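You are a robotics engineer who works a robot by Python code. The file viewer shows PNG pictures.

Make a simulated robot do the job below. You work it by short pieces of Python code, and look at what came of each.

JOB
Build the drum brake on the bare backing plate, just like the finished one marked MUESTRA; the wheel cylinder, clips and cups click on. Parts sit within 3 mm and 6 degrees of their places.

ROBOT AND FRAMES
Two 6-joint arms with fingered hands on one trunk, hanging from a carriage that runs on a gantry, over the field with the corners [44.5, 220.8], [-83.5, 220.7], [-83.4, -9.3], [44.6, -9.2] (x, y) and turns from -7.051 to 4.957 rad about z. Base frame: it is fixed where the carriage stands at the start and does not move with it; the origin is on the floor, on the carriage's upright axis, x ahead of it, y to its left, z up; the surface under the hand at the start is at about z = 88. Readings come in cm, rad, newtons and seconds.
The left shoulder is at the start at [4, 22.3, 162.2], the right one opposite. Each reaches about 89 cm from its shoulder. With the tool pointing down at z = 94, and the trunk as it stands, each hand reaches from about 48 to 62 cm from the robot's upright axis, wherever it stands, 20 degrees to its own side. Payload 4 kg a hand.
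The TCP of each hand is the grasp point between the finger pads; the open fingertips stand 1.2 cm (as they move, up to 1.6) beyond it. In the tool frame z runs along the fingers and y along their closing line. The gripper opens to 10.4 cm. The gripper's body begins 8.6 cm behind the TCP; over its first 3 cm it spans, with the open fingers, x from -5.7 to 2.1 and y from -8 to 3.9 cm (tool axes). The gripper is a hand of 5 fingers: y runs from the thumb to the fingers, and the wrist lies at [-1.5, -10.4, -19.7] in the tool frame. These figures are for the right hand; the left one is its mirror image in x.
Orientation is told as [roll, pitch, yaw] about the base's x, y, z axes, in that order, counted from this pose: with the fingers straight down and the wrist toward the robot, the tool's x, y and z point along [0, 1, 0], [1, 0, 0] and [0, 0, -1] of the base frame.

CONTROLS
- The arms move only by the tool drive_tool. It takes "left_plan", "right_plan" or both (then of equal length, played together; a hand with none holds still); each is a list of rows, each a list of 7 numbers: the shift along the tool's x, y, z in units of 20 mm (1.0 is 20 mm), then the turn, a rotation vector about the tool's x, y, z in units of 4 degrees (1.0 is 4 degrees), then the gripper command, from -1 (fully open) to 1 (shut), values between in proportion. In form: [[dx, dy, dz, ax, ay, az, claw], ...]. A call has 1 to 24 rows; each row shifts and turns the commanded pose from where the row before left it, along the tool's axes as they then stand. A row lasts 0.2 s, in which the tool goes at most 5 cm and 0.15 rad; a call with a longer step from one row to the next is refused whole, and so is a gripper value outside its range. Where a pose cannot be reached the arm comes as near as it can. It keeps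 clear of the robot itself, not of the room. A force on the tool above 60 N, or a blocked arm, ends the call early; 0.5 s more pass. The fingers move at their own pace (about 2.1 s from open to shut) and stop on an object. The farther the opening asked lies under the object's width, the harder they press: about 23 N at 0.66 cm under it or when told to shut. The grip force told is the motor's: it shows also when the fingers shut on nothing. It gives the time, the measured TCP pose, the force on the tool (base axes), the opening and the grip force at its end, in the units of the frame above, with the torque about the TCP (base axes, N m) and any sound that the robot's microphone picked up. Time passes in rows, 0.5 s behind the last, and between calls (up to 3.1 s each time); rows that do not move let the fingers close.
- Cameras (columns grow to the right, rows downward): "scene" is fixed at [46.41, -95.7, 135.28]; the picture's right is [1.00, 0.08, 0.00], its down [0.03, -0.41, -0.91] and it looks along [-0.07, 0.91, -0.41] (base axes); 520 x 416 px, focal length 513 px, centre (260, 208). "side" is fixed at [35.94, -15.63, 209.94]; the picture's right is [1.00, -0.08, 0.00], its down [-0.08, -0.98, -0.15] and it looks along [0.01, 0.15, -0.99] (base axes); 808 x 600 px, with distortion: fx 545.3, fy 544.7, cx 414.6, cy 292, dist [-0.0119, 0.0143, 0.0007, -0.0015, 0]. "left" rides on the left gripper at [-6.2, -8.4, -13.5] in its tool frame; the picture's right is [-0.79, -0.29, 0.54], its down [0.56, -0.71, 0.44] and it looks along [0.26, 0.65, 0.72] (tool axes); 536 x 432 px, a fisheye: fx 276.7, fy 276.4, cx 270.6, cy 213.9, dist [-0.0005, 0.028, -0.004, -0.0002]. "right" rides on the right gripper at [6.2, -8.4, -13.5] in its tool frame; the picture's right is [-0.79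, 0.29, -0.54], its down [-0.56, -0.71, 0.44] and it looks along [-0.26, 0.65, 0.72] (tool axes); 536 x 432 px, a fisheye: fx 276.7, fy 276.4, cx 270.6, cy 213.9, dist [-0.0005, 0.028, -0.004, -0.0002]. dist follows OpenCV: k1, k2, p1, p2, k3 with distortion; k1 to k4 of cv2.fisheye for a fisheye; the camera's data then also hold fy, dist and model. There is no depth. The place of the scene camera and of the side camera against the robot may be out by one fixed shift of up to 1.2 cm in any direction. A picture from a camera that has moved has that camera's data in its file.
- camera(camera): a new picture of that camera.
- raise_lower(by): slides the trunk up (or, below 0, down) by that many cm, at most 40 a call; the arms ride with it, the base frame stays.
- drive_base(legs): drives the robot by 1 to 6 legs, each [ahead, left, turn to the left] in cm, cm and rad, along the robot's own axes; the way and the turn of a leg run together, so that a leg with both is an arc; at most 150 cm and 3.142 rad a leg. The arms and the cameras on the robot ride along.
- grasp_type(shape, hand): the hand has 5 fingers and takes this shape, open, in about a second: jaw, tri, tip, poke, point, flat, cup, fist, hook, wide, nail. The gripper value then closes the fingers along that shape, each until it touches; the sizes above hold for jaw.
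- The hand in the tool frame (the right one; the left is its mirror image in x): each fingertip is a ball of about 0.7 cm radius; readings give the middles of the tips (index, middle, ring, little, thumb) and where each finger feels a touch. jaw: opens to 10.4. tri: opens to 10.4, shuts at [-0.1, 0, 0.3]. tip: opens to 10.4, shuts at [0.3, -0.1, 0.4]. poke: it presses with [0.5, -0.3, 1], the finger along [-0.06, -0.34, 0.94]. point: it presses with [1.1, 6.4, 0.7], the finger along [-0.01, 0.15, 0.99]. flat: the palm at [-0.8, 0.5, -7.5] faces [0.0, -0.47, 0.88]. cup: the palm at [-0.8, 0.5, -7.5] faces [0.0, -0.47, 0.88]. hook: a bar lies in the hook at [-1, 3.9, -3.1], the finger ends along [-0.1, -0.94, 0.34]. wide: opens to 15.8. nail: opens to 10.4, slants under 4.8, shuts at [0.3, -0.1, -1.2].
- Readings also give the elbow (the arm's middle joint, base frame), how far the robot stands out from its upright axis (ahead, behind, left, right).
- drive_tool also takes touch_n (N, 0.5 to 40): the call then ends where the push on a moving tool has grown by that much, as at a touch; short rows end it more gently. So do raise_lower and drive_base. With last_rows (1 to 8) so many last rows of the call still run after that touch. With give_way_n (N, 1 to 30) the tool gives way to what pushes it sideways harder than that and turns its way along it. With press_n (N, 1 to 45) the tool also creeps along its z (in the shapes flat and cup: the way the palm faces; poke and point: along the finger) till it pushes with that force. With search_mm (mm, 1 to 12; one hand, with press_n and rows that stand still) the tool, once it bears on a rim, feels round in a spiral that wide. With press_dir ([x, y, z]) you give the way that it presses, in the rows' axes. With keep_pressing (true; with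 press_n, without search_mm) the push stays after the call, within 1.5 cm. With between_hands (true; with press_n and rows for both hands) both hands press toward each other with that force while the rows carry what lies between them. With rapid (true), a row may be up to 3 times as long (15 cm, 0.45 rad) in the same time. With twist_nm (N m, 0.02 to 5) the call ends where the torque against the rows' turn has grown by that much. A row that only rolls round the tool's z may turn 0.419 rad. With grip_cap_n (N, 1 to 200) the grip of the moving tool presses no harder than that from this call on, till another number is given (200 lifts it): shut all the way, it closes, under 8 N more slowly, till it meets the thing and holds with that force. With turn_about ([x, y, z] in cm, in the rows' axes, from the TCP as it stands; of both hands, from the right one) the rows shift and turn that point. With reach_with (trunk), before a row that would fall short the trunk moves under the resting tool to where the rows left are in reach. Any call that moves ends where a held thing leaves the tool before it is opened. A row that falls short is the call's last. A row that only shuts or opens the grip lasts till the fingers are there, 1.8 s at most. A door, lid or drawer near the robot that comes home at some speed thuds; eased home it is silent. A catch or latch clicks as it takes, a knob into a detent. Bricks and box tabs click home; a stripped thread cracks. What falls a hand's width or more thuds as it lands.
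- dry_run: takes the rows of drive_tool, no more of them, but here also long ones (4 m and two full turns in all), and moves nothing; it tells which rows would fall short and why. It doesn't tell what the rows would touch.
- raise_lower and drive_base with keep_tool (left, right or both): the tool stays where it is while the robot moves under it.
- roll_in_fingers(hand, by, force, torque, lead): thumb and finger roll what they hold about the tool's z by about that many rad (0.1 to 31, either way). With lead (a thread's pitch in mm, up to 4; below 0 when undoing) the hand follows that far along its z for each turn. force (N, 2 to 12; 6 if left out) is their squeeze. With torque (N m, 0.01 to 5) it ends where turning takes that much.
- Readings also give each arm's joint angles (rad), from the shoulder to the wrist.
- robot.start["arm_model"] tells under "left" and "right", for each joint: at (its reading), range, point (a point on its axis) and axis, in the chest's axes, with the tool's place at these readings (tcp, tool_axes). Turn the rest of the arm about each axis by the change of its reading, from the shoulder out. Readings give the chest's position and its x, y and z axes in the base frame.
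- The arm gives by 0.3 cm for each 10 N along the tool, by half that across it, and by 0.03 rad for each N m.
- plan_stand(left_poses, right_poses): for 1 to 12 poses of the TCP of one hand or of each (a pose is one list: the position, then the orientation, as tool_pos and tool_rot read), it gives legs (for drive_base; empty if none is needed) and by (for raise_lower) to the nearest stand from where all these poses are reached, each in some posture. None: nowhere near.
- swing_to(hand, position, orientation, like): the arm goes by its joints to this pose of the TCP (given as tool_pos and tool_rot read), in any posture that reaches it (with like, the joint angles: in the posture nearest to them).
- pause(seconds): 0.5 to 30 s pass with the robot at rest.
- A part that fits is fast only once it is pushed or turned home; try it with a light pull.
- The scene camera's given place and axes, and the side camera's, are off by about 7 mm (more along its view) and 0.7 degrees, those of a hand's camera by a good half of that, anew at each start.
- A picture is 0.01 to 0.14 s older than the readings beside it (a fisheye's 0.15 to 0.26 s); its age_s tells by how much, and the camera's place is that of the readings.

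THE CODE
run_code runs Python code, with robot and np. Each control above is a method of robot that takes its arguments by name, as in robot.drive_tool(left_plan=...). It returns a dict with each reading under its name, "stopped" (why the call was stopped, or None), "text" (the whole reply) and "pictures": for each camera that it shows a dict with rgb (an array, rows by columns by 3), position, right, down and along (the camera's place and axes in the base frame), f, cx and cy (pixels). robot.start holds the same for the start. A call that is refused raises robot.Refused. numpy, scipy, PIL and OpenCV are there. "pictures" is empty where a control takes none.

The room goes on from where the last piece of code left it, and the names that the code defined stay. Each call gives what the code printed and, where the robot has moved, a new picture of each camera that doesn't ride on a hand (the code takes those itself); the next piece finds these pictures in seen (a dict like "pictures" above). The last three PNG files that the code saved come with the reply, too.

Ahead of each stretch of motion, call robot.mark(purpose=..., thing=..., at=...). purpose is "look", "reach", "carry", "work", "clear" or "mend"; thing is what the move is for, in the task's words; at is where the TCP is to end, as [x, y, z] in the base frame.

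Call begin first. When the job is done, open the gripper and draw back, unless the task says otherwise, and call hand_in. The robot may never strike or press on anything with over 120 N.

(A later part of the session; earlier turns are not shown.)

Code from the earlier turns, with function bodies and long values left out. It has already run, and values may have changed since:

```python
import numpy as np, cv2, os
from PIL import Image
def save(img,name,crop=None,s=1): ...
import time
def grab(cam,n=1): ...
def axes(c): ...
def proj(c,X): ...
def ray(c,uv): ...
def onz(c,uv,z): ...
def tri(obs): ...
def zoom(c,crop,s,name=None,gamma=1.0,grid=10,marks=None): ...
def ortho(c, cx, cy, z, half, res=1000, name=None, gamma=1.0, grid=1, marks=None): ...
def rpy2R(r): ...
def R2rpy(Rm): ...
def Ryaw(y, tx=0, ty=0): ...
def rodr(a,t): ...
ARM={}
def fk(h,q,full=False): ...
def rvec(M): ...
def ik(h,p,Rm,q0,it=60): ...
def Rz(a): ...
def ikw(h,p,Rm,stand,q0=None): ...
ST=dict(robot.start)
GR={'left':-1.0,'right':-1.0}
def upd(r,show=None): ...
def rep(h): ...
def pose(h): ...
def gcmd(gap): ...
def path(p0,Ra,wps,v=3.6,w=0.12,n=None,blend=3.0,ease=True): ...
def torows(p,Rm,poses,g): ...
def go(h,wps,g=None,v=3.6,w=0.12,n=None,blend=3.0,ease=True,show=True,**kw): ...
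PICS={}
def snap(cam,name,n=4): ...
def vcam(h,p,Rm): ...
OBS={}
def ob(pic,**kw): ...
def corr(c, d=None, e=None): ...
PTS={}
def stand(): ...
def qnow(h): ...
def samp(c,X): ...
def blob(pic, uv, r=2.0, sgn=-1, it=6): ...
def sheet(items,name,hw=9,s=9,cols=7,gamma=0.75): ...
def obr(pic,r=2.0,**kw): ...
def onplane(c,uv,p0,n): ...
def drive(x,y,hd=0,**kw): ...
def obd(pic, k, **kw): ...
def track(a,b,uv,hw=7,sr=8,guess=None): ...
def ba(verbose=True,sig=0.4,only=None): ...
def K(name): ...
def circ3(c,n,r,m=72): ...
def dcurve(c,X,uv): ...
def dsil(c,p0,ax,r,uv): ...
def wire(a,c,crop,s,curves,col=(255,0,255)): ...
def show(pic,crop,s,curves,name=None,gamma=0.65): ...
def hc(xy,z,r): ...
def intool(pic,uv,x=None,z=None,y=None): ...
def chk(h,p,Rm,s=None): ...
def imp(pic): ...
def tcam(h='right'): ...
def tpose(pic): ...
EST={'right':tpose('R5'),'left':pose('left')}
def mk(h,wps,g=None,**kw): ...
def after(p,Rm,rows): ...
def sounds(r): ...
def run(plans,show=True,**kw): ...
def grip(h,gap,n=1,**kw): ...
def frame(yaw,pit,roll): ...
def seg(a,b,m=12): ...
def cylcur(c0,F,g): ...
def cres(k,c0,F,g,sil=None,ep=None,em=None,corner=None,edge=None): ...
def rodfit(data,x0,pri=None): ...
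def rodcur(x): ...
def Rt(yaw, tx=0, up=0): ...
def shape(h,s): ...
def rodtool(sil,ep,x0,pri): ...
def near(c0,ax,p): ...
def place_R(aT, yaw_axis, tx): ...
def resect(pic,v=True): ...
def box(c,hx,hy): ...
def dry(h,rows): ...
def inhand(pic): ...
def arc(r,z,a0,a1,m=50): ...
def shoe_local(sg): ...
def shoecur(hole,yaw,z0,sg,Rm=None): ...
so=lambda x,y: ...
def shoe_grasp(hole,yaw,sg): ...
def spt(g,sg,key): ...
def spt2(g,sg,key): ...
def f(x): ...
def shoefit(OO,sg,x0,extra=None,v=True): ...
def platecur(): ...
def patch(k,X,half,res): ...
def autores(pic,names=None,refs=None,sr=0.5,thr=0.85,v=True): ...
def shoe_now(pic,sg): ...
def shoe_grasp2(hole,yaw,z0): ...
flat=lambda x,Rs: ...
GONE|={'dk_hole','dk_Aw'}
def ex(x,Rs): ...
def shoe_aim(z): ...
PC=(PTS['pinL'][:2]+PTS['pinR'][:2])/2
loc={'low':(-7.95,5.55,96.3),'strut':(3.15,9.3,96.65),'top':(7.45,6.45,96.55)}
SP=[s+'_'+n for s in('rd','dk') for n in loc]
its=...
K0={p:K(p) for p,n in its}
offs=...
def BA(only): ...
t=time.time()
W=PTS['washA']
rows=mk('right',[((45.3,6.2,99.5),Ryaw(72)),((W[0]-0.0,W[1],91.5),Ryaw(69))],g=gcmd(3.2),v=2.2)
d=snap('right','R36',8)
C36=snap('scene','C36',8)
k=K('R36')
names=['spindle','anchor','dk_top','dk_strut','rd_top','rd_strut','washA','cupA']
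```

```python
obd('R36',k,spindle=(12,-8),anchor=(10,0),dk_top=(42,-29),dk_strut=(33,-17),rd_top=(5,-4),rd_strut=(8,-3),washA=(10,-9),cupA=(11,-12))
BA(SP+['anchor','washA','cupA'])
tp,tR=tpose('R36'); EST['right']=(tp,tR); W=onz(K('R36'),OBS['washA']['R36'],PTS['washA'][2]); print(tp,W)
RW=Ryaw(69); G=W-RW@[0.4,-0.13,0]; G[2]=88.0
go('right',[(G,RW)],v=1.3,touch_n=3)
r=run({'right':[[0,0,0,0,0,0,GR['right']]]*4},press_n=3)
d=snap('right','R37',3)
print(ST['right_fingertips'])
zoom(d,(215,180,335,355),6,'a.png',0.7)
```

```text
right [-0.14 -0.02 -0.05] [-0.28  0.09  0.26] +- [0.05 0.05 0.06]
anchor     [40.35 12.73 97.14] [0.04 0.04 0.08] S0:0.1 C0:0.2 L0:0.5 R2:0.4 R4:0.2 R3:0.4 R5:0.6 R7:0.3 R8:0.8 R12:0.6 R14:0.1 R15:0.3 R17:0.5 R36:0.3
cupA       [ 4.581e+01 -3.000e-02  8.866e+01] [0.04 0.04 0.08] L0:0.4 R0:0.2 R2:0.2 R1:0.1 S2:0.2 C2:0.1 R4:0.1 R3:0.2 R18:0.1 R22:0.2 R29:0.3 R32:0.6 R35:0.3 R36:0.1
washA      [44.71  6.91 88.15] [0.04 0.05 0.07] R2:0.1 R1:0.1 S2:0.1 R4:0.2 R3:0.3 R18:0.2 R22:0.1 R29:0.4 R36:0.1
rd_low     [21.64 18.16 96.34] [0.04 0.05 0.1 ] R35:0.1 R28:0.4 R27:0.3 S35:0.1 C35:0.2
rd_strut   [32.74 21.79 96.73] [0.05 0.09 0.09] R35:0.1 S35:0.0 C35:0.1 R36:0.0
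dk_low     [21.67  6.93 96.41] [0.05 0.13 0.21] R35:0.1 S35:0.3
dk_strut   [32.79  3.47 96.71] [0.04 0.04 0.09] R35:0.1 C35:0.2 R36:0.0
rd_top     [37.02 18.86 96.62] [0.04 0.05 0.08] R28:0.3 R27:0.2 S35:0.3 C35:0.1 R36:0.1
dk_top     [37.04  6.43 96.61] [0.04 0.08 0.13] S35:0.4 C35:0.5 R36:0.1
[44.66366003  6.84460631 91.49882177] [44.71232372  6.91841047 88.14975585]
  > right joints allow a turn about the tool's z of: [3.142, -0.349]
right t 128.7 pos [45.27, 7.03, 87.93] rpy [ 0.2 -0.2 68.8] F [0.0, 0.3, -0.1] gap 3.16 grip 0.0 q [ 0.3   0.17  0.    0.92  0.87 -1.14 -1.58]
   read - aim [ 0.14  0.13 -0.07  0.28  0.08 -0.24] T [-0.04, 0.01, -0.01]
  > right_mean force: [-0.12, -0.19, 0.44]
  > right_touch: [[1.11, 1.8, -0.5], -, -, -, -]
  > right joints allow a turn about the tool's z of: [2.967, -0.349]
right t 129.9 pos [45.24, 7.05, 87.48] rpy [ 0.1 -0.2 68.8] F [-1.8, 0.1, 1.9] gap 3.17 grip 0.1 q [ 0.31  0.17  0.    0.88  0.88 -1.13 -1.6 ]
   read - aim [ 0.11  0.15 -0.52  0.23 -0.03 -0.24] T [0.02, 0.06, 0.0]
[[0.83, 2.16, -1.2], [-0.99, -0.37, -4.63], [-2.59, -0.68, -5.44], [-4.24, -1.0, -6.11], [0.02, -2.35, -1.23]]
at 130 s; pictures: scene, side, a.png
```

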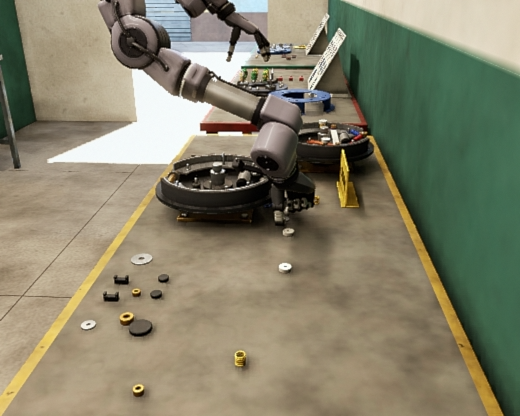

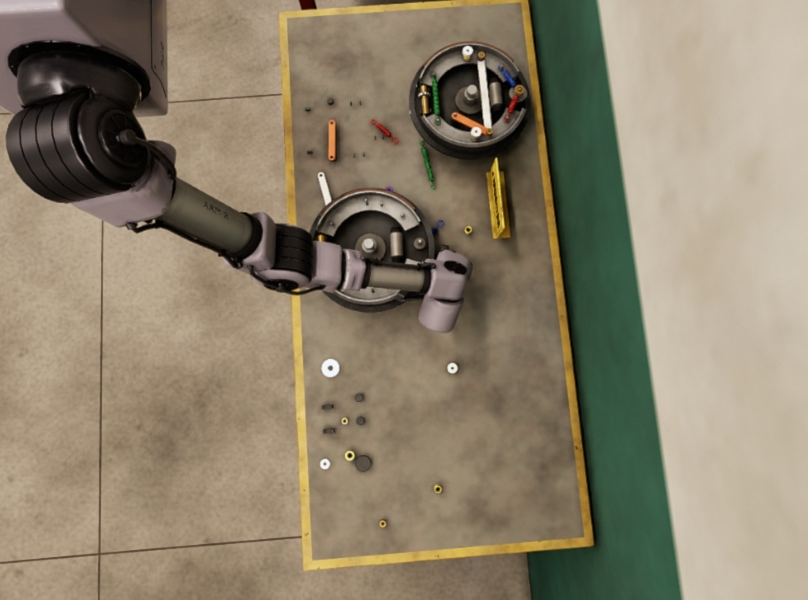

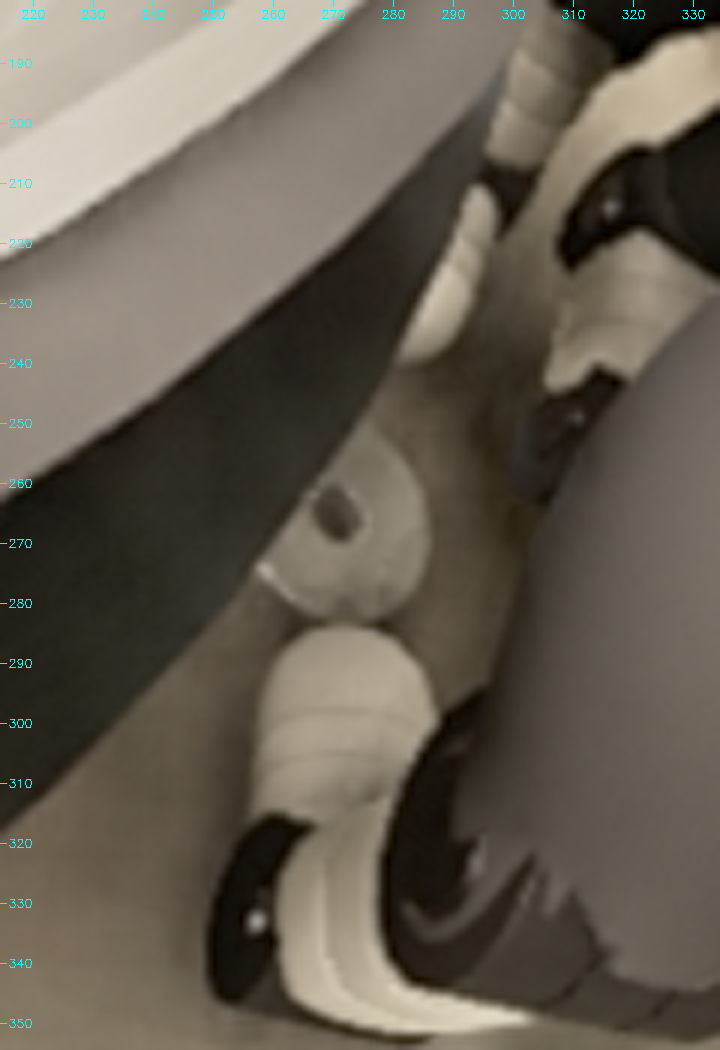

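```python
robot.mark(purpose='reach',thing='hold-down washer',at=[45.24,7.05,87.5])
r=grip('right',0,grip_cap_n=5,press_n=3)
print(r['text'])
snap('right','R38')
k=K('R38')
zoom(k,(120,60,420,330),3,'a.png',gamma=0.7,grid=20)
s=snap('side','S36'); c=snap('scene','C37')
Image.fromarray(PICS['R38']['rgb']).save('b.png')
```

```text
> right_touch: [[0.63, 0.85, -0.74], -, -, -, [0.23, -1.3, -0.83]]
  > right joints allow a turn about the tool's z of: [2.967, -0.349]
right t 131.0 pos [45.37, 7.02, 87.46] rpy [ 0.1 -0.2 68.8] F [-0.1, 0.7, 2.5] gap 1.66 grip 5.2 q [ 0.31  0.17  0.    0.88  0.88 -1.13 -1.6 ]
   read - aim [ 0.13 -0.03 -0.02  0.    0.    0.  ] T [0.01, 0.01, 0.0]
time_s: 131.0
left_tool_pos: [31.02, 71.08, 113.64]
left_tool_rot: [-0.001, -0.028, -0.004]
left_wrist_force: [-1.2, 0.1, -0.6]
left_ft_torque: [-0.03, 0.03, -0.04]
left_finger_gap: 10.37
left_grasp_force: 0.2
left_shape: jaw
left_fingertips: [[-1.03, 5.78, 0.28], [0.97, 5.92, 0.46], [3.16, 5.84, 0.04], [5.49, 5.51, -1.84], [-0.06, -5.86, 0.19]]
left_joint angles: [-0.962, 1.182, 0.0, 2.276, -0.094, -0.681, 1.251]
left_elbow: [-4.52, 87.25, 146.26]
right_tool_pos: [45.37, 7.02, 87.46]
right_tool_rot: [0.001, -0.004, 1.2]
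right_wrist_force: [-0.1, 0.7, 2.5]
right_ft_torque: [0.01, 0.01, 0.0]
right_finger_gap: 1.66
right_grasp_force: 5.2
right_shape: nail
right_fingertips: [[0.71, 1.26, -1.28], [-0.99, -0.37, -4.63], [-2.59, -0.68, -5.44], [-4.24, -1.0, -6.11], [0.09, -1.89, -1.25]]
right_touch: [[0.63, 0.85, -0.74], -, -, -, [0.23, -1.3, -0.83]]
right_joint angles: [0.309, 0.168, 0.0, 0.881, 0.876, -1.126, -1.602]
right_elbow: [17.5, 5.0, 124.93]
right joints allow a turn about the tool's z of: [2.967, -0.349]
trunk travel left (down, up): [-73.6, 6.4]
robot x, y, heading: [0.18, 33.04, -0.005]
stands out: [51.8, 12.2, 62.2, 42.1]
chest position: [0.17, 32.91, 156.27]
chest axes: [[1.0, 0.0003, 0.0002], [-0.0003, 1.0, 0.0], [-0.0002, 0.0, 1.0]]
at 131 s; pictures: scene, side, a.png, b.png
```

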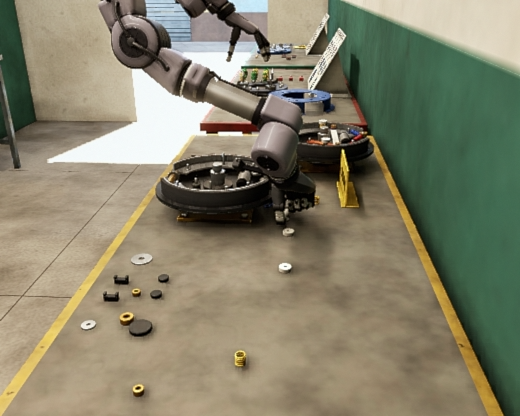

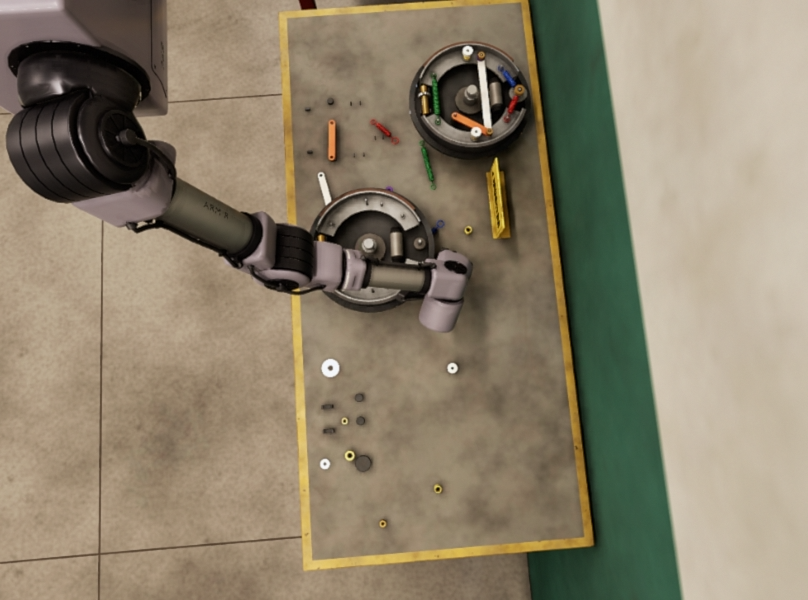

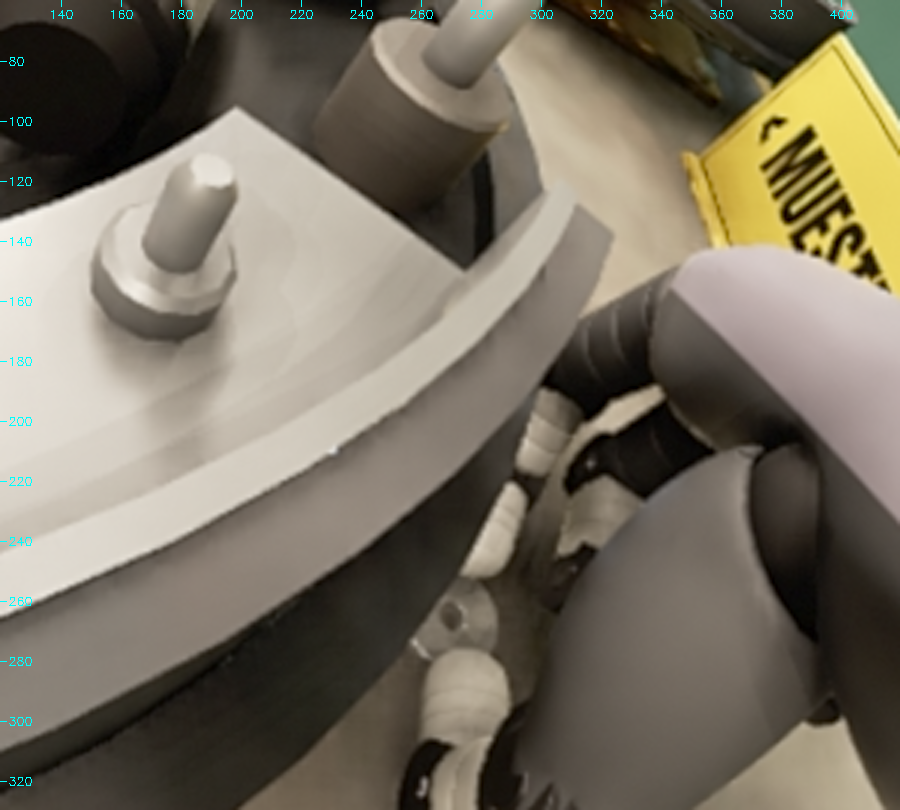

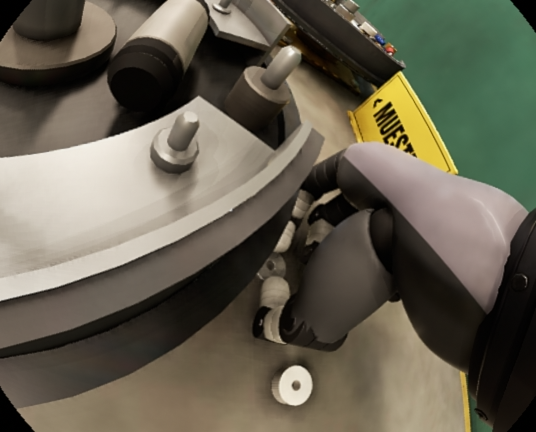

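```python
t=tcam()
zoom(PICS['R38'],(245,230,305,290),14,'a.png',gamma=0.7,grid=10)
print(t['position'],axes(t))
for y in (30,10,0,-10,-20):
    for z in (101,95.5):
        print(y,z,chk('right',[29.58,2.98,z],Ryaw(y)))
print(autores('R38'))
print(pose('right'))
```

```text
[  6.29214596  -8.40021895 -13.51871072] [[-0.79121502  0.28459208 -0.54128193]
 [-0.55365513 -0.70923842  0.43640218]
 [-0.25970134  0.64497148  0.71872596]]
30 101 (True, np.float64(0.44), [-0.55, 0.38, 2.08, 0.58, -0.9, -0.44])
30 95.5 (True, np.float64(0.62), [-0.49, 0.3, 1.89, 0.62, -0.82, -0.59])
10 101 (True, np.float64(0.44), [-0.57, 0.22, 2.08, 0.24, -0.85, -0.09])
10 95.5 (True, np.float64(0.57), [-0.52, 0.17, 1.88, 0.26, -0.72, -0.18])
0 101 (True, np.float64(0.45), [-0.57, 0.13, 2.06, 0.06, -0.84, 0.08])
0 95.5 (True, np.float64(0.5), [-0.53, 0.1, 1.86, 0.06, -0.69, 0.05])
-10 101 (True, np.float64(0.45), [-0.57, 0.05, 2.04, -0.12, -0.85, 0.26])
-10 95.5 (True, np.float64(0.44), [-0.52, 0.04, 1.84, -0.14, -0.68, 0.29])
-20 101 (True, np.float64(0.38), [-0.55, -0.02, 2.02, -0.29, -0.86, 0.45])
-20 95.5 (True, np.float64(0.39), [-0.51, -0.01, 1.8, -0.34, -0.7, 0.53])
R38 [ 0.04  0.07 -0.02] [-0.03 -0.    0.3 ] {'anchor': 0.4, 'cupA': 0.4}
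(array([45.2884413 ,  6.91941189, 87.5334987 ]), array([[-0.93009839,  0.36729321, -0.00356143],
       [ 0.36727253,  0.93009795,  0.00535595],
       [ 0.00527968,  0.00367355, -0.99997931]]))
(array([45.37,  7.02, 87.46]), array([[-9.32040069e-01,  3.62354856e-01,  5.17387497e-04],
       [ 3.62353845e-01,  9.32031630e-01,  4.09050223e-03],
       [ 9.99991833e-04,  3.99998933e-03, -9.99991500e-01]]))
at 131 s; pictures: a.png
```

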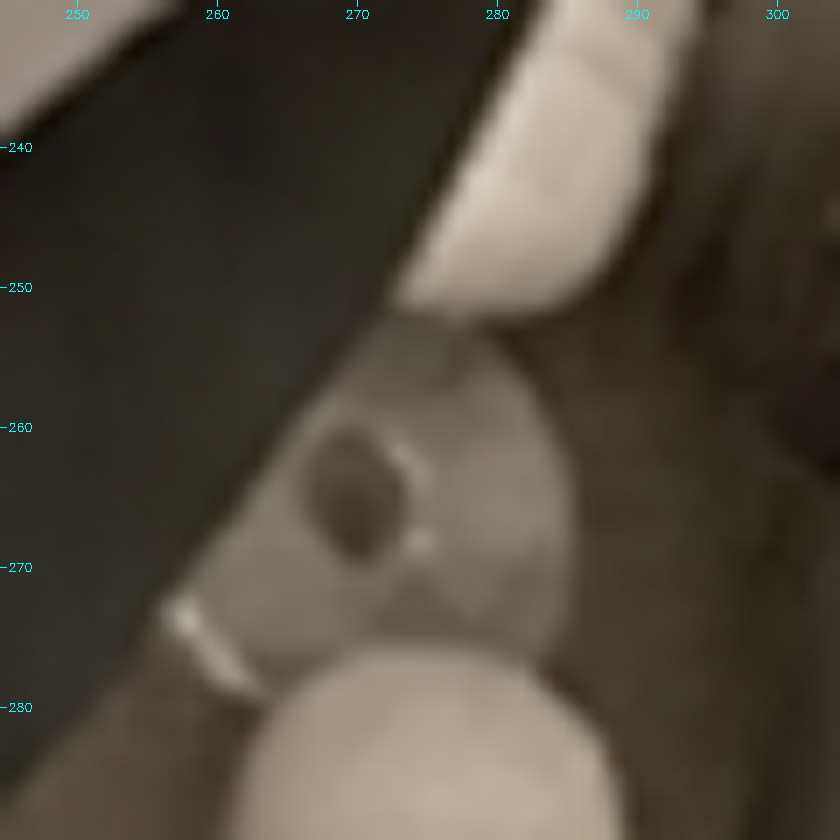

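```python
GONE.add('washA')
EST['right']=tpose('R38')
p,Rm=EST['right']
W=np.array([0.43,-0.22,-0.78]); Rg=Ryaw(-10)
tgt=PTS['pinR']+[0,0,1.1]-Rg@W
print(tgt)
poses=[(p+[0,0,z],Rm) for z in (0.6,1.4,2.2)]
p1=poses[-1][0]
poses+=path(p1,Rm,[(np.r_[p[:2],100.5],Ryaw(62)),(np.r_[tgt[:2],100.5],Ryaw(-6)),(tgt,Rg)],v=3.0,w=0.11,blend=2.5)
rows=torows(p,Rm,poses,1.0); print(len(rows))
if dry('right',rows):
    robot.mark(purpose='carry',thing='hold-down washer',at=tgt.round(2).tolist())
    run({'right':rows})
    print(ST['right_touch'],ST['right_fingertips'])
    snap('right','R39'); print(autores('R39'))
    Image.fromarray(PICS['R39']['rgb']).save('b.png')
    zoom(PICS['R39'],(230,220,320,310),10,'a.png',gamma=0.8,grid=10)
```

```text
[29.71773673  2.52128658 98.25846007]
20
  > right_touch: [[0.37, 0.81, -0.54], -, -, -, [0.1, -1.27, -0.68]]
  > right joints allow a turn about the tool's z of: [1.047, -2.443]
right t 135.5 pos [29.69, 2.52, 98.03] rpy [ 0.3 -0.3 -9.7] F [0.4, 0.4, -0.4] gap 1.53 grip 5.1 q [-0.55  0.07  0.    1.93 -0.1  -0.75  0.28]
   read - aim [-0.03 -0.   -0.23  0.29 -0.34  0.32] T [-0.01, -0.02, -0.02]
[[0.37, 0.81, -0.54], None, None, None, [0.1, -1.27, -0.68]] [[0.71, 1.21, -1.24], [-1.02, -0.27, -5.7], [-2.69, -0.55, -6.5], [-4.32, -0.8, -6.87], [-0.06, -1.84, -1.26]]
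R39 [-0.03 -0.04  0.01] [ 0.15 -0.08 -0.11] {'lugiR': 0.4, 'rd_top': 0.6}
(array([29.61356806,  2.42086794, 98.04549072]), array([[ 0.16452343,  0.98636315,  0.0044465 ],
       [ 0.98636831, -0.1645351 ,  0.00239816],
       [ 0.00309706,  0.00399133, -0.99998724]]))
at 135 s; pictures: scene, side, b.png, a.png
```

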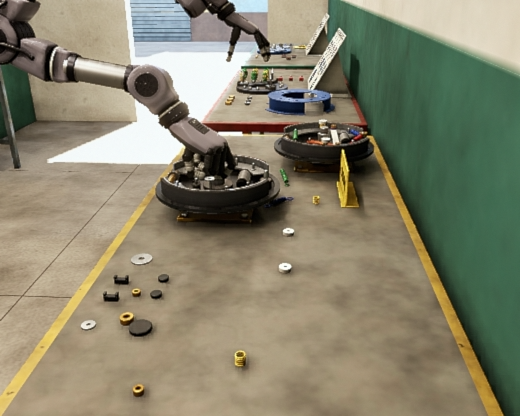

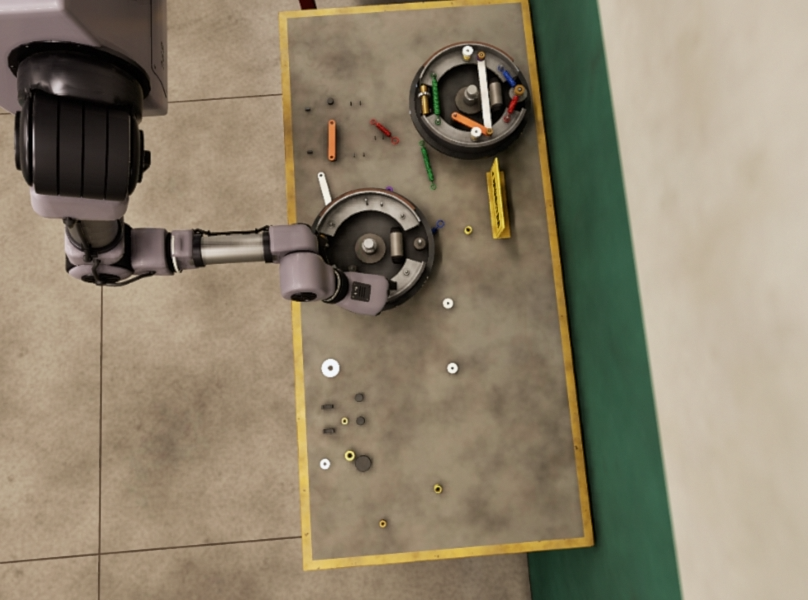

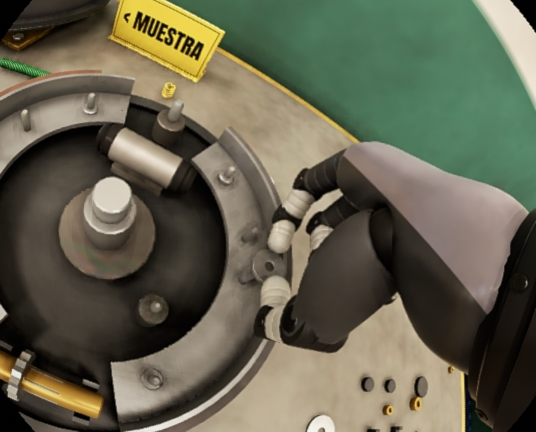

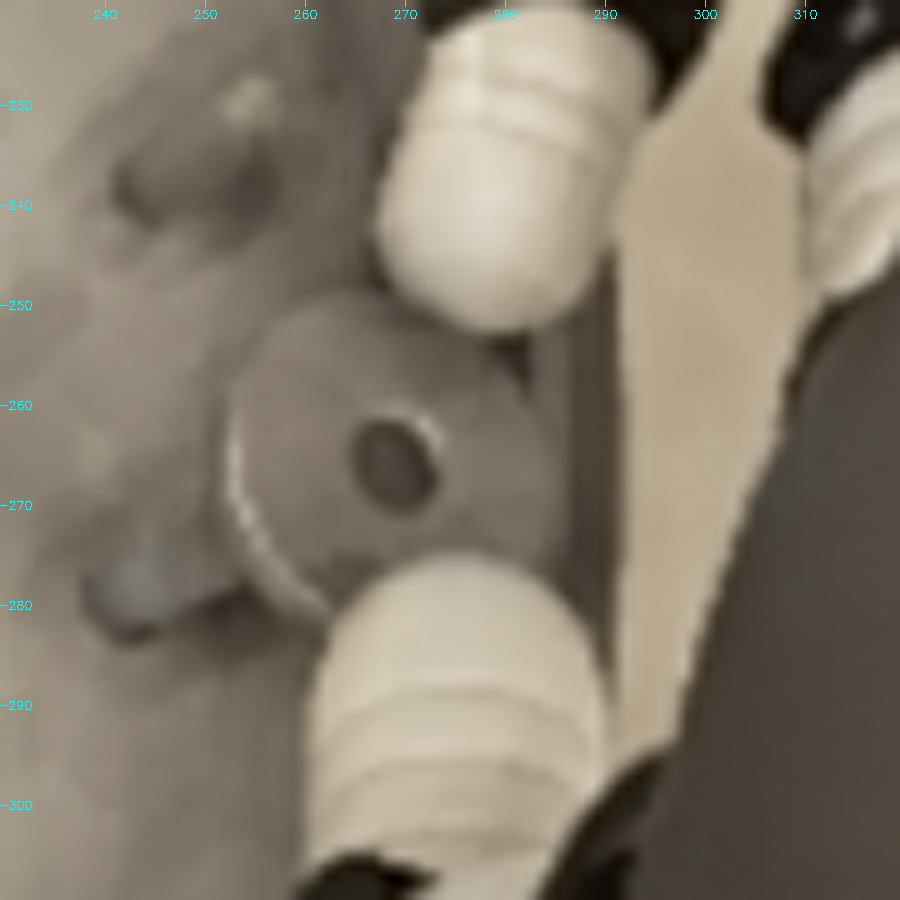

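```python
k=K('R39')
nm=['spindle','anchor','post','rd_top','rd_strut','dk_top','dk_strut','dk_low','lugiR','lugiL','bigW','clipB','clipC']
sheet([('R39',n,proj(k,PTS[n])[0]) for n in nm],'a.png',hw=12,cols=5)
t=tcam(); tt={**t}
Wc=np.array([0.235,-0.23,-0.61-0.08])
crop=(230,220,320,310)
kk={**t,'rgb':PICS['R39']['rgb'],'rgbf':PICS['R39']['rgbf']}
a=show(kk,crop,10,[circ3(Wc,[0,0,1],1.05),circ3(Wc,[0,0,1],0.27)],None,gamma=0.9)
b=show('R39',crop,10,[hc(PTS['pinR'],97.94,.2),hc(PTS['pinR'],95.0,.2),hc(PTS['dk_strut'],96.71,.3),hc(PTS['dk_strut'],95,.3)],None,gamma=0.9)
Image.fromarray(np.hstack([a,b])).save('b.png')
```

```text
at 135 s; pictures: a.png, b.png
```

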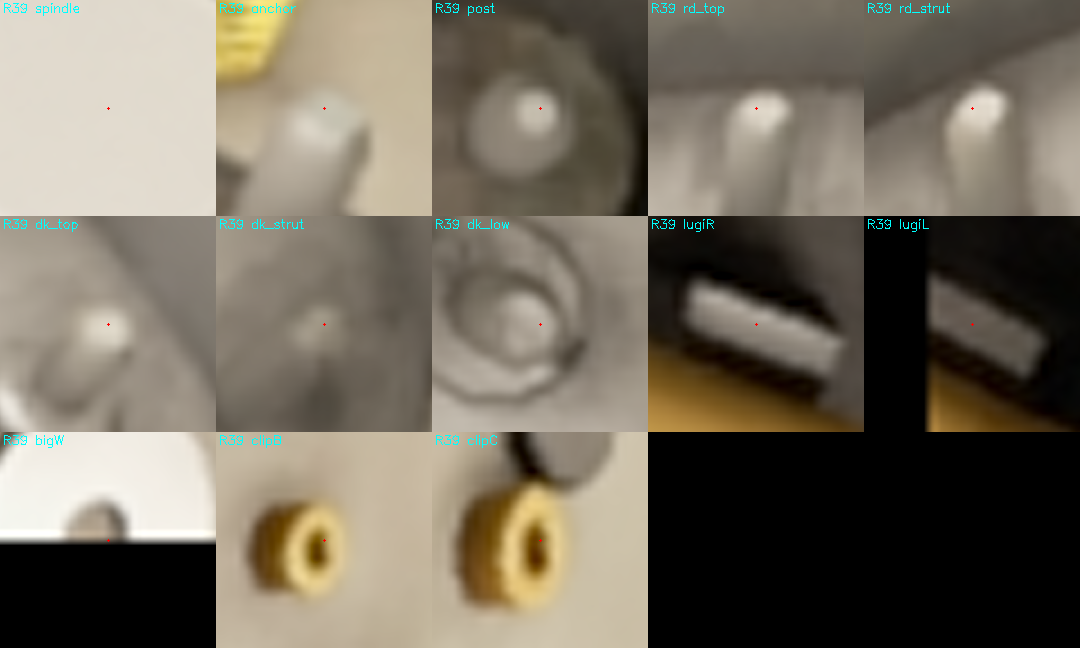

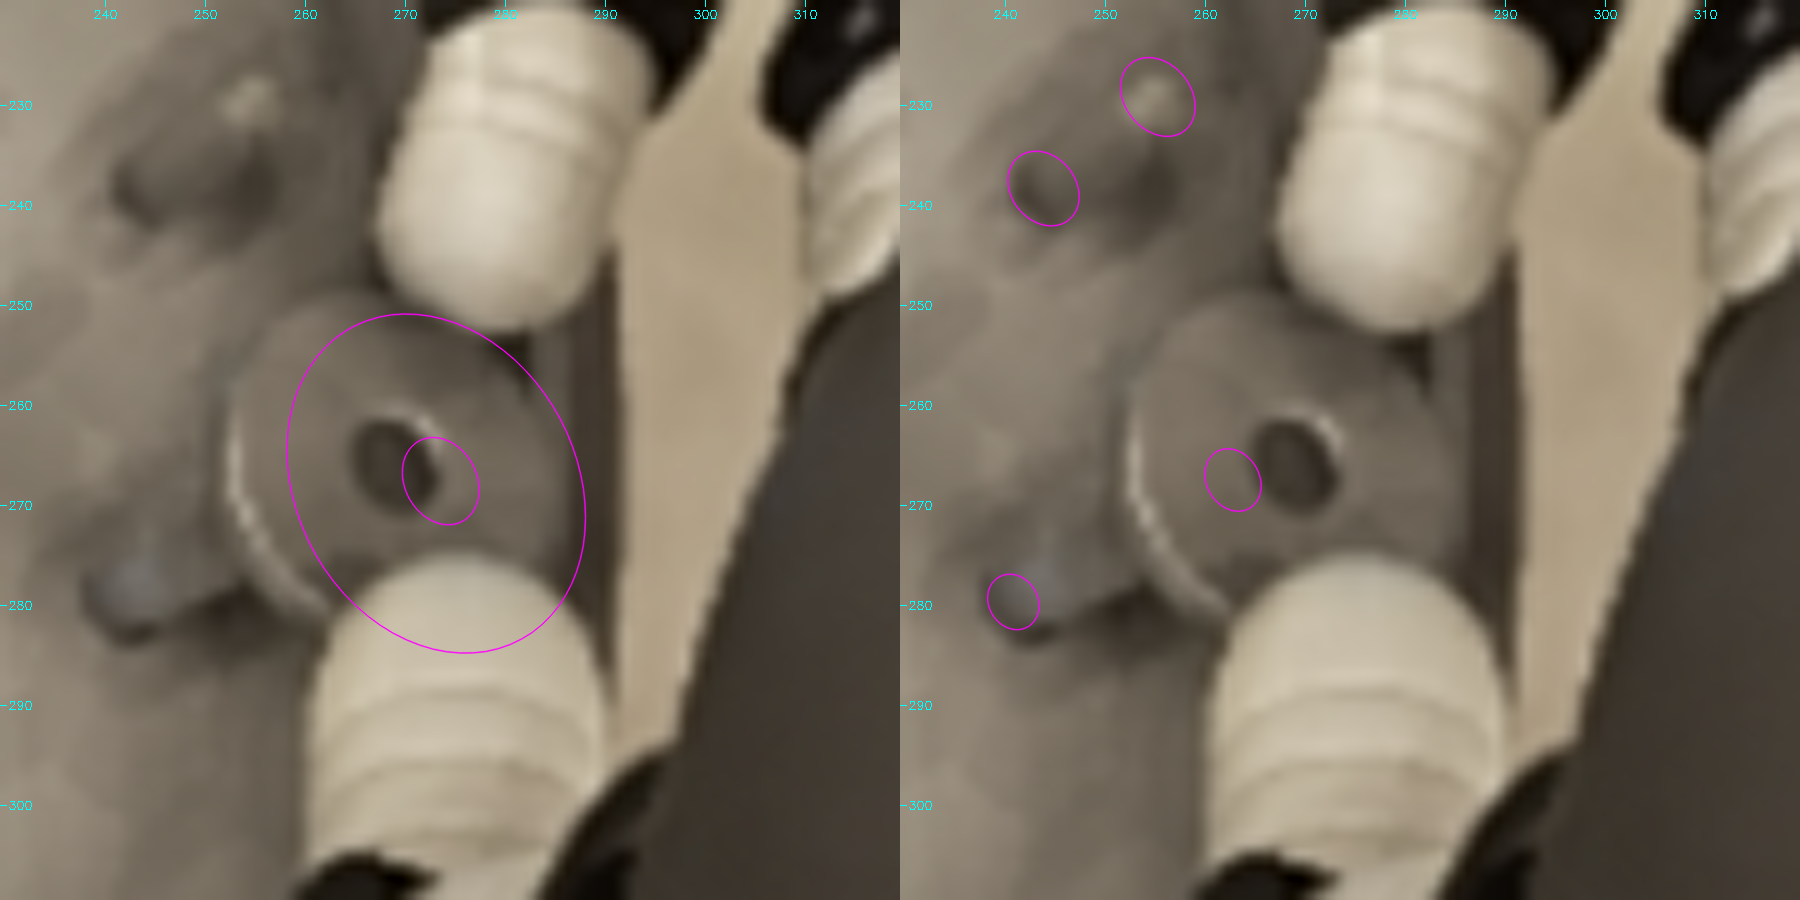

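```python
k=K('R39')
obd('R39',k,anchor=(1,8),post=(-4,2),rd_top=(8,4),rd_strut=(11,0),dk_top=(-4,5),dk_strut=(-8,4),dk_low=(-13,-2),clipB=(-6,10),clipC=(-4,7))
ob('R39',spindle=(112.5,199.5))
sheet([('R39','sp',(112.5,199.5))],'c.png',hw=30,s=9,cols=1)
OBS['spindle'].pop('R39')
resect('R39'); print(tpose('R39')[0])
def tk(pic):
    return {**tcam(PICS[pic]['name']),'rgb':PICS[pic]['rgb'],'rgbf':PICS[pic]['rgbf']}
t=tcam()
for z in(-0.55,-0.7,-0.85): print(z,onz(t,(269.3,265.4),z))
Wc=onz(t,(269.3,265.4),-0.7)
a=show(tk('R39'),crop,10,[circ3(Wc,[0,0,1],1.1),circ3(Wc,[0,0,1],0.31),circ3(Wc+[0,0,.18],[0,0,1],0.31),circ3(Wc+[0,0,.18],[0,0,1],1.1)],None,gamma=0.9)
b=show('R39',crop,10,[hc(PTS['pinR'],97.94,.25),hc(PTS['pinR'],95.0,.25),hc(PTS['dk_strut'],96.71,.3),hc(PTS['dk_strut'],95,.3)],None,gamma=0.9)
Image.fromarray(np.hstack([a,b])).save('b.png')
p,Rm=tpose('R39'); print('washer world',p+Rm@Wc, PTS['pinR'])
```

```text
R39 [ 0.01 -0.03 -0.03] [ 0.3  -0.1  -0.23] {'anchor': 0.2, 'post': 0.2, 'clipB': 0.3, 'clipC': 0.2, 'lugiR': 0.6, 'rd_strut': 0.7, 'dk_low': 0.7, 'dk_strut': 0.4, 'rd_top': 0.5, 'dk_top': 0.3}
[29.63060029  2.41663378 98.11046807]
-0.55 [ 0.47712049 -0.17061697 -0.55      ]
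-0.7 [ 0.54437881 -0.26580302 -0.7       ]
-0.85 [ 0.61163714 -0.36098906 -0.85      ]
washer world [29.45217286  2.99555293 98.81047937] [29.57574774  2.98295651 97.93846007]
at 135 s; pictures: c.png, b.png
```

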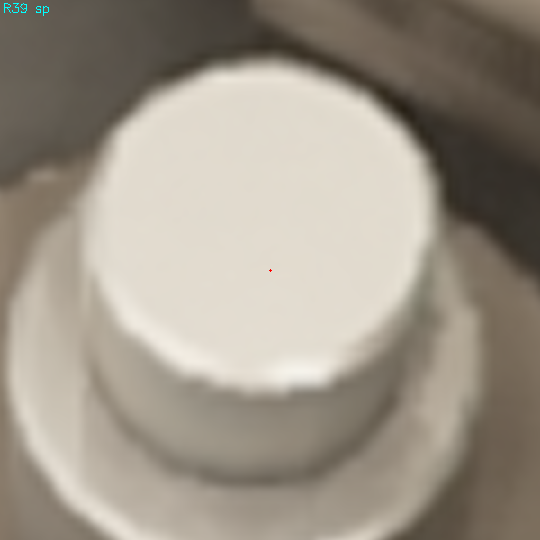

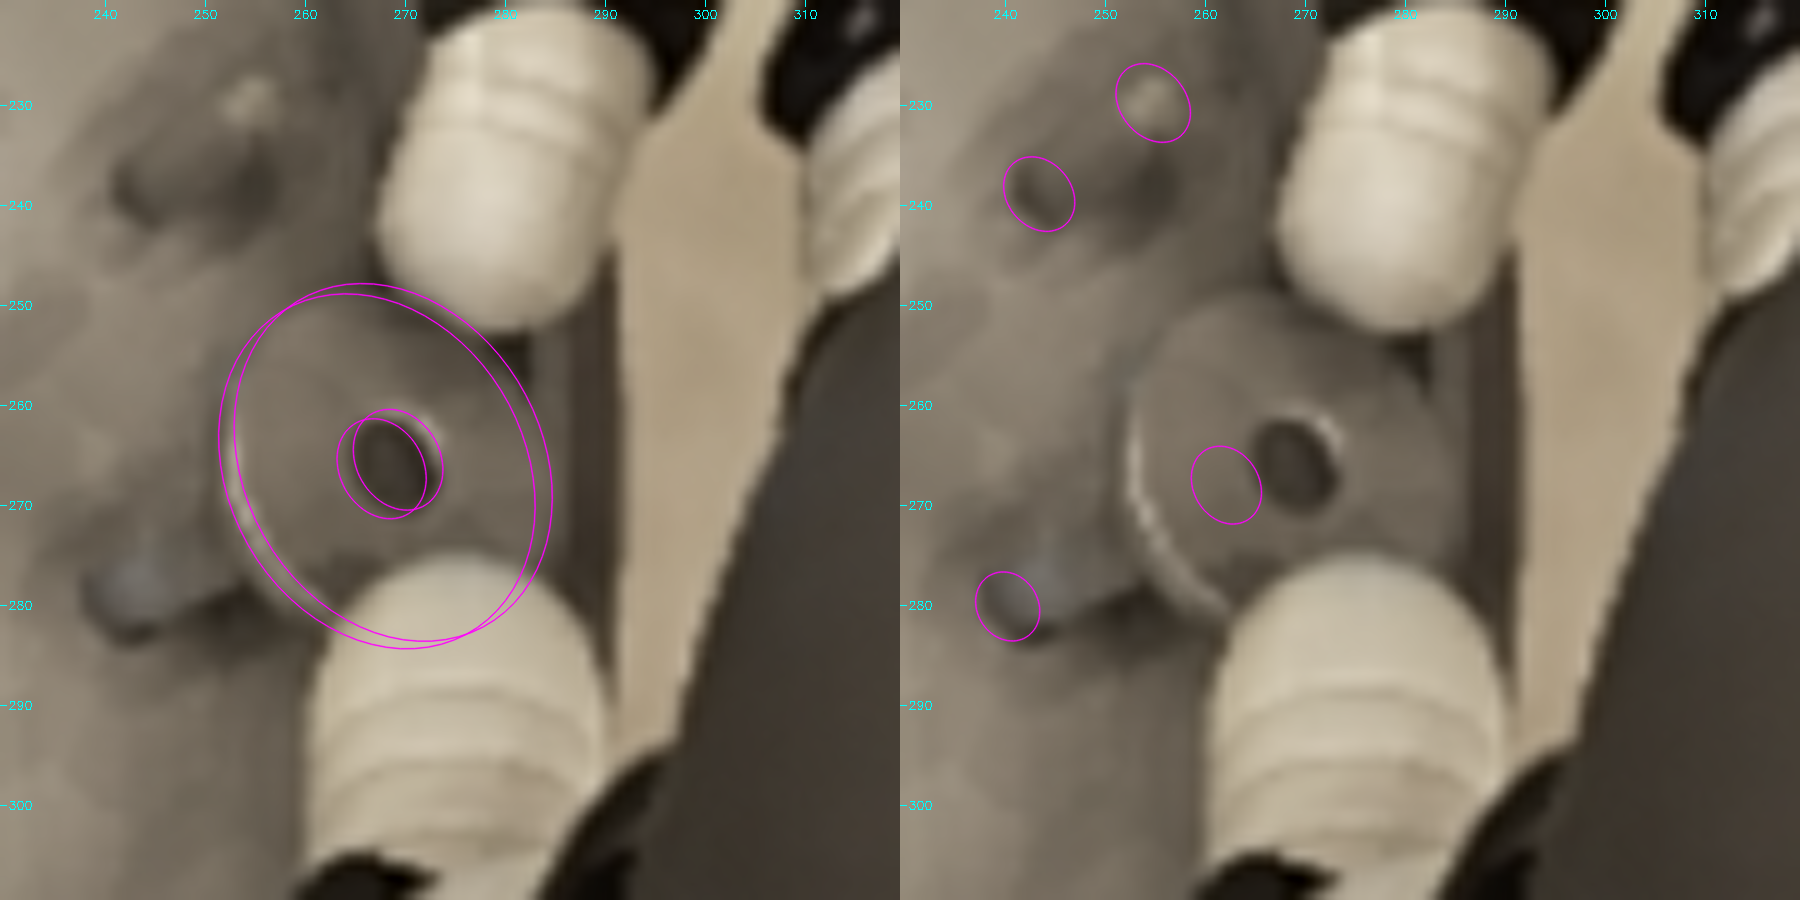

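```python
def thread(h,Wc,xy,zs,g=1.0,Rg=None,**kw):
    # bring the tool-frame point Wc to xy at the heights zs, one row each
    p,Rm=EST[h]; Rg=Rm if Rg is None else Rg
    poses=[(np.r_[xy[:2],z]-Rg@Wc,Rg) for z in zs]
    return run({h:torows(p,Rm,poses,g)},**kw)
EST['right']=tpose('R39')
zs=[98.6,98.4,98.25,98.1,97.95,97.8,97.6,97.3,96.9,96.5,96.2,96.05]
robot.mark(purpose='carry',thing='hold-down washer',at=(np.r_[PTS['pinR'][:2],96.05]-EST['right'][1]@Wc).round(2).tolist())
r=thread('right',Wc,PTS['pinR'],zs,touch_n=2)
snap('right','R40'); print(autores('R40'))
zoom(PICS['R40'],(220,210,320,310),9,'a.png',gamma=0.8,grid=10)
```

```text
STOPPED: stopped in row 12 (right hand): the force on the tool changed by as much as was asked; the commanded pose now lies on the row's line, as far along as the tool got
  > right_touch: [[0.71, 0.79, -0.51], -, -, -, [0.2, -1.32, -0.56]]
  > right joints allow a turn about the tool's z of: [2.618, -2.618]
  > stopped in row 12 (right hand): the force on the tool changed by as much as was asked; the commanded pose now lies on the row's line, as far along as the tool got
right t 138.3 pos [29.78, 2.31, 95.88] rpy [ 0.2 -0.3 -9.7] F [-0.2, -0.3, 0.4] gap 1.39 grip 4.9 q [-0.52  0.06  0.    1.84 -0.12 -0.68  0.28]
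   read - aim [ 0.03 -0.09  0.53  0.08  0.01 -0.39] T [0.03, -0.04, -0.02]
R40 [-0.04 -0.08 -0.02] [0.1  0.01 0.08] {'post': 0.1, 'clipB': 0.2, 'lugiR': 0.4, 'rd_strut': 0.8, 'rd_top': 0.2, 'dk_top': 1.0}
(array([29.76863531,  2.41220599, 95.87468814]), array([[ 0.16630729,  0.98605755,  0.00569099],
       [ 0.986071  , -0.1663182 ,  0.00149753],
       [ 0.00242316,  0.00536267, -0.99998268]]))
at 138 s; pictures: scene, side, a.png
```

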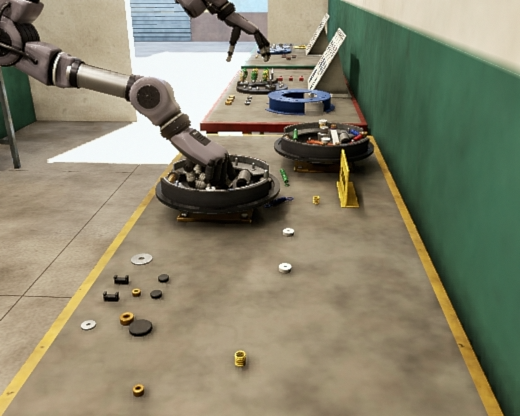

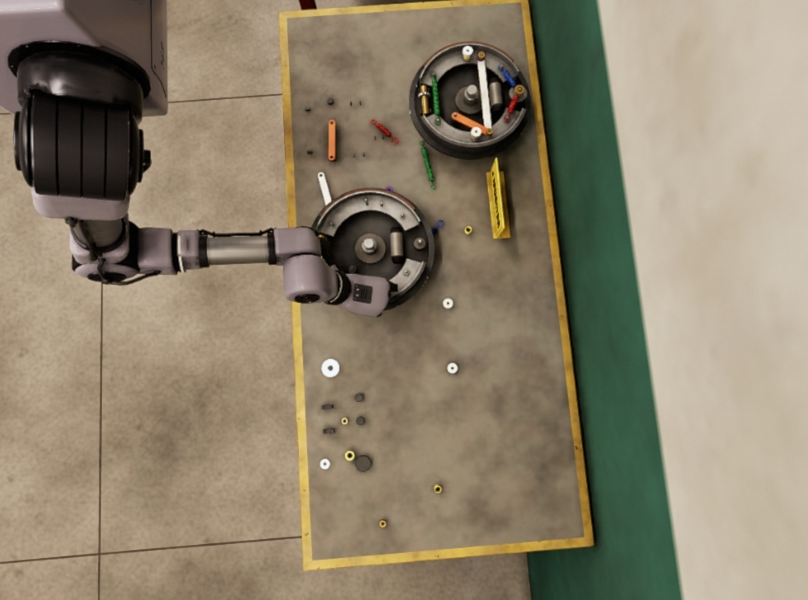

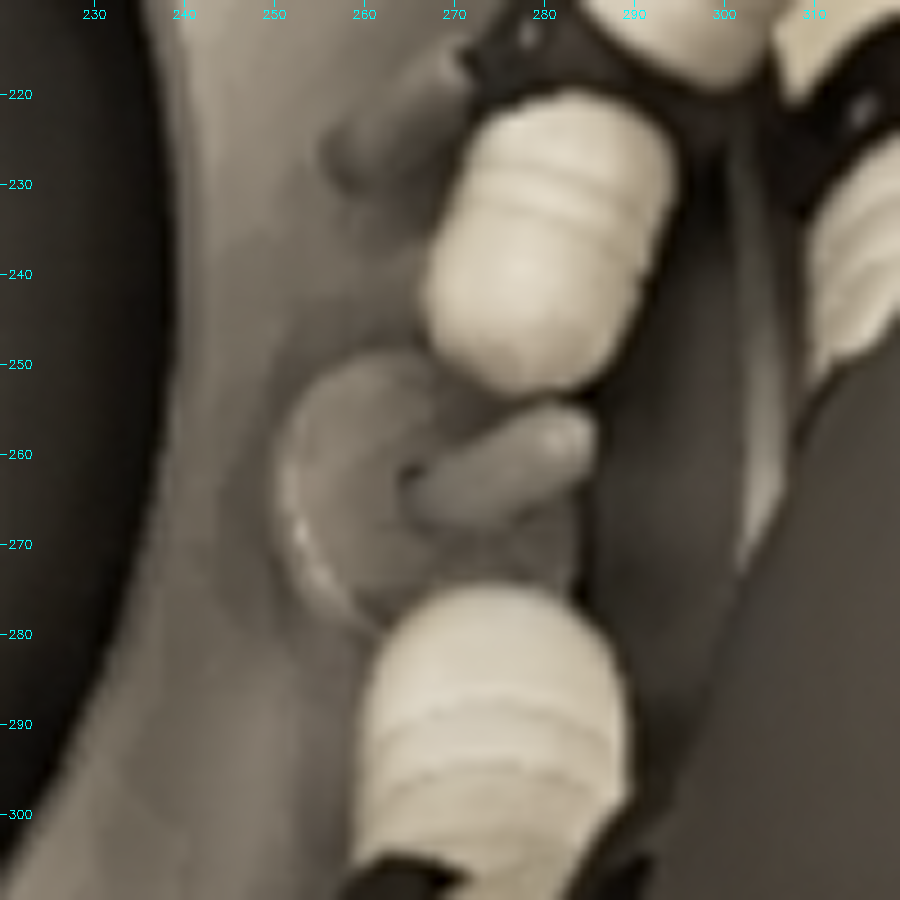

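```python
import time
print(ARM['right']['rng'].round(2))
def good(p,Rm,s,q0=None):
    q,ok,mg=ikw('right',p,Rm,s,q0)
    if not ok: return -1,q
    # margin: joint limits, body, wrist singularity, straight elbow
    return min(mg,q[1]+0.25,abs(q[4])-0.15,q[2]-0.35),q
def best(p,s,yaws):
    o=[(good(p,Ryaw(y),s)[0],y) for y in yaws]; return max(o)
t0=time.time(); res=[]
for hd in(-30,-15,0,15,30,45):
  for x in(-24,-16,-8,0):
    for y in(5,12,19,26,33):
        s=(x,y,156.26,hd)
        a=best([16.4,-32.9,87.5],s,range(-120,60,30))
        if a[0]<0: continue
        b=best([29.5,22.0,98],s,(10,30,60))
        res.append((round(min(a[0],b[0]),2),s,np.round(a,2).tolist(),np.round(b,2).tolist()))
res.sort(key=lambda r:-r[0])
for r in res[:20]: print(r)
print(time.time()-t0)
```

```text
[[-1.15  2.97]
 [-0.4   2.57]
 [ 0.03  2.51]
 [-2.86  2.86]
 [-2.01  2.01]
 [-3.    3.  ]]
(np.float64(0.46), (-24, 26, 156.26, 30), [0.46, -90.0], [0.49, 60.0])
(np.float64(0.44), (-8, 33, 156.26, 30), [0.44, -120.0], [0.49, 60.0])
(np.float64(0.43), (-24, 12, 156.26, 45), [0.45, -90.0], [0.43, 60.0])
(np.float64(0.43), (-24, 19, 156.26, 45), [0.43, -90.0], [0.61, 60.0])
(np.float64(0.42), (-16, 26, 156.26, 45), [0.42, -120.0], [0.55, 60.0])
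(np.float64(0.41), (-16, 26, 156.26, 30), [0.54, -120.0], [0.41, 60.0])
(np.float64(0.41), (-24, 26, 156.26, 45), [0.41, -90.0], [0.6, 30.0])
(np.float64(0.38), (0, 33, 156.26, 30), [0.38, -120.0], [0.38, 60.0])
(np.float64(0.33), (-16, 33, 156.26, 15), [0.33, -90.0], [0.34, 60.0])
(np.float64(0.33), (-16, 33, 156.26, 30), [0.33, -90.0], [0.64, 60.0])
(np.float64(0.32), (-24, 19, 156.26, 30), [0.71, -90.0], [0.32, 60.0])
(np.float64(0.29), (-8, 33, 156.26, 15), [0.53, -90.0], [0.29, 60.0])
(np.float64(0.29), (-24, 5, 156.26, 45), [0.47, -90.0], [0.29, 60.0])
(np.float64(0.28), (-16, 12, 156.26, 45), [0.3, -90.0], [0.28, 60.0])
(np.float64(0.27), (-8, 26, 156.26, 30), [0.4, -120.0], [0.27, 60.0])
(np.float64(0.27), (-16, 19, 156.26, 45), [0.27, -90.0], [0.46, 60.0])
(np.float64(0.26), (-8, 26, 156.26, 45), [0.26, -120.0], [0.44, 60.0])
(np.float64(0.21), (-24, 26, 156.26, 15), [0.35, -60.0], [0.21, 60.0])
(np.float64(0.2), (0, 33, 156.26, 15), [0.61, -120.0], [0.2, 60.0])
(np.float64(0.2), (-16, 19, 156.26, 30), [0.5, -90.0], [0.2, 60.0])
13.58758544921875
at 138 s; pictures: none, as the robot has not moved
```

```python
s=stand()
for y in(-10,-25,-40): print(y,good([18.7,-12.4,87.5],Ryaw(y),s),good([40.35,12.73,96],Ryaw(y),s))
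for y in(0,10,20,30): print(y,good([40.35,12.73,96],Ryaw(y),s))
k=K('S36'); 
a=ortho(k,18.7,-12.4,88.19,4,500,gamma=0.9); b=ortho(K('S36'),65.2,45.8,96,5,500,gamma=0.8)
Image.fromarray(np.hstack([a,b])).save('a.png')
print([ (n,list(OBS[n].keys())) for n in('bigW','s_anchor')])
```

```text
-10 (np.float64(-0.0017353824762298964), array([-0.65566887,  0.41087283,  1.42343531,  0.08477808, -0.14826462,
        0.4505945 ])) (np.float64(0.006527683339819568), array([-0.22105288, -0.24347232,  1.62197479, -0.38198714, -0.76485588,
        0.2319944 ]))
-25 (np.float64(0.027851786286280544), array([-0.64905401,  0.38986395,  1.310138  , -0.73618272, -0.17785179,
        1.4564556 ])) (np.float64(-0.041646284226789954), array([-0.20874174, -0.29164628,  1.54677667, -0.67019074, -0.77769536,
        0.63765433]))
-40 (np.float64(0.23683772953601998), array([-0.63082666,  0.32972886,  1.35505443, -0.70783994, -0.38683773,
        1.57115568])) (np.float64(-0.0751711535574347), array([-0.1770068 , -0.32517115,  1.46914007, -0.88819863, -0.86770692,
        1.00409977]))
0 (np.float64(0.04984975475801828), array([-0.21950628, -0.20015025,  1.66453004, -0.18140772, -0.79743753,
       -0.02563927]))
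10 (np.float64(0.10054172614755227), array([-0.21043096, -0.14945827,  1.6950845 ,  0.00703551, -0.85225935,
       -0.25635786]))
20 (np.float64(0.15446386663367134), array([-0.1936414 , -0.09553613,  1.71106448,  0.1772102 , -0.92083734,
       -0.4604805 ]))
30 (np.float64(0.20692477831261724), array([-0.16896614, -0.04307522,  1.71195039,  0.32741983, -0.99841601,
       -0.64416509]))
[('bigW', ['R2', 'S2', 'C2', 'R3']), ('s_anchor', ['S0', 'L1', 'L2', 'R4'])]
at 138 s; pictures: a.png
```

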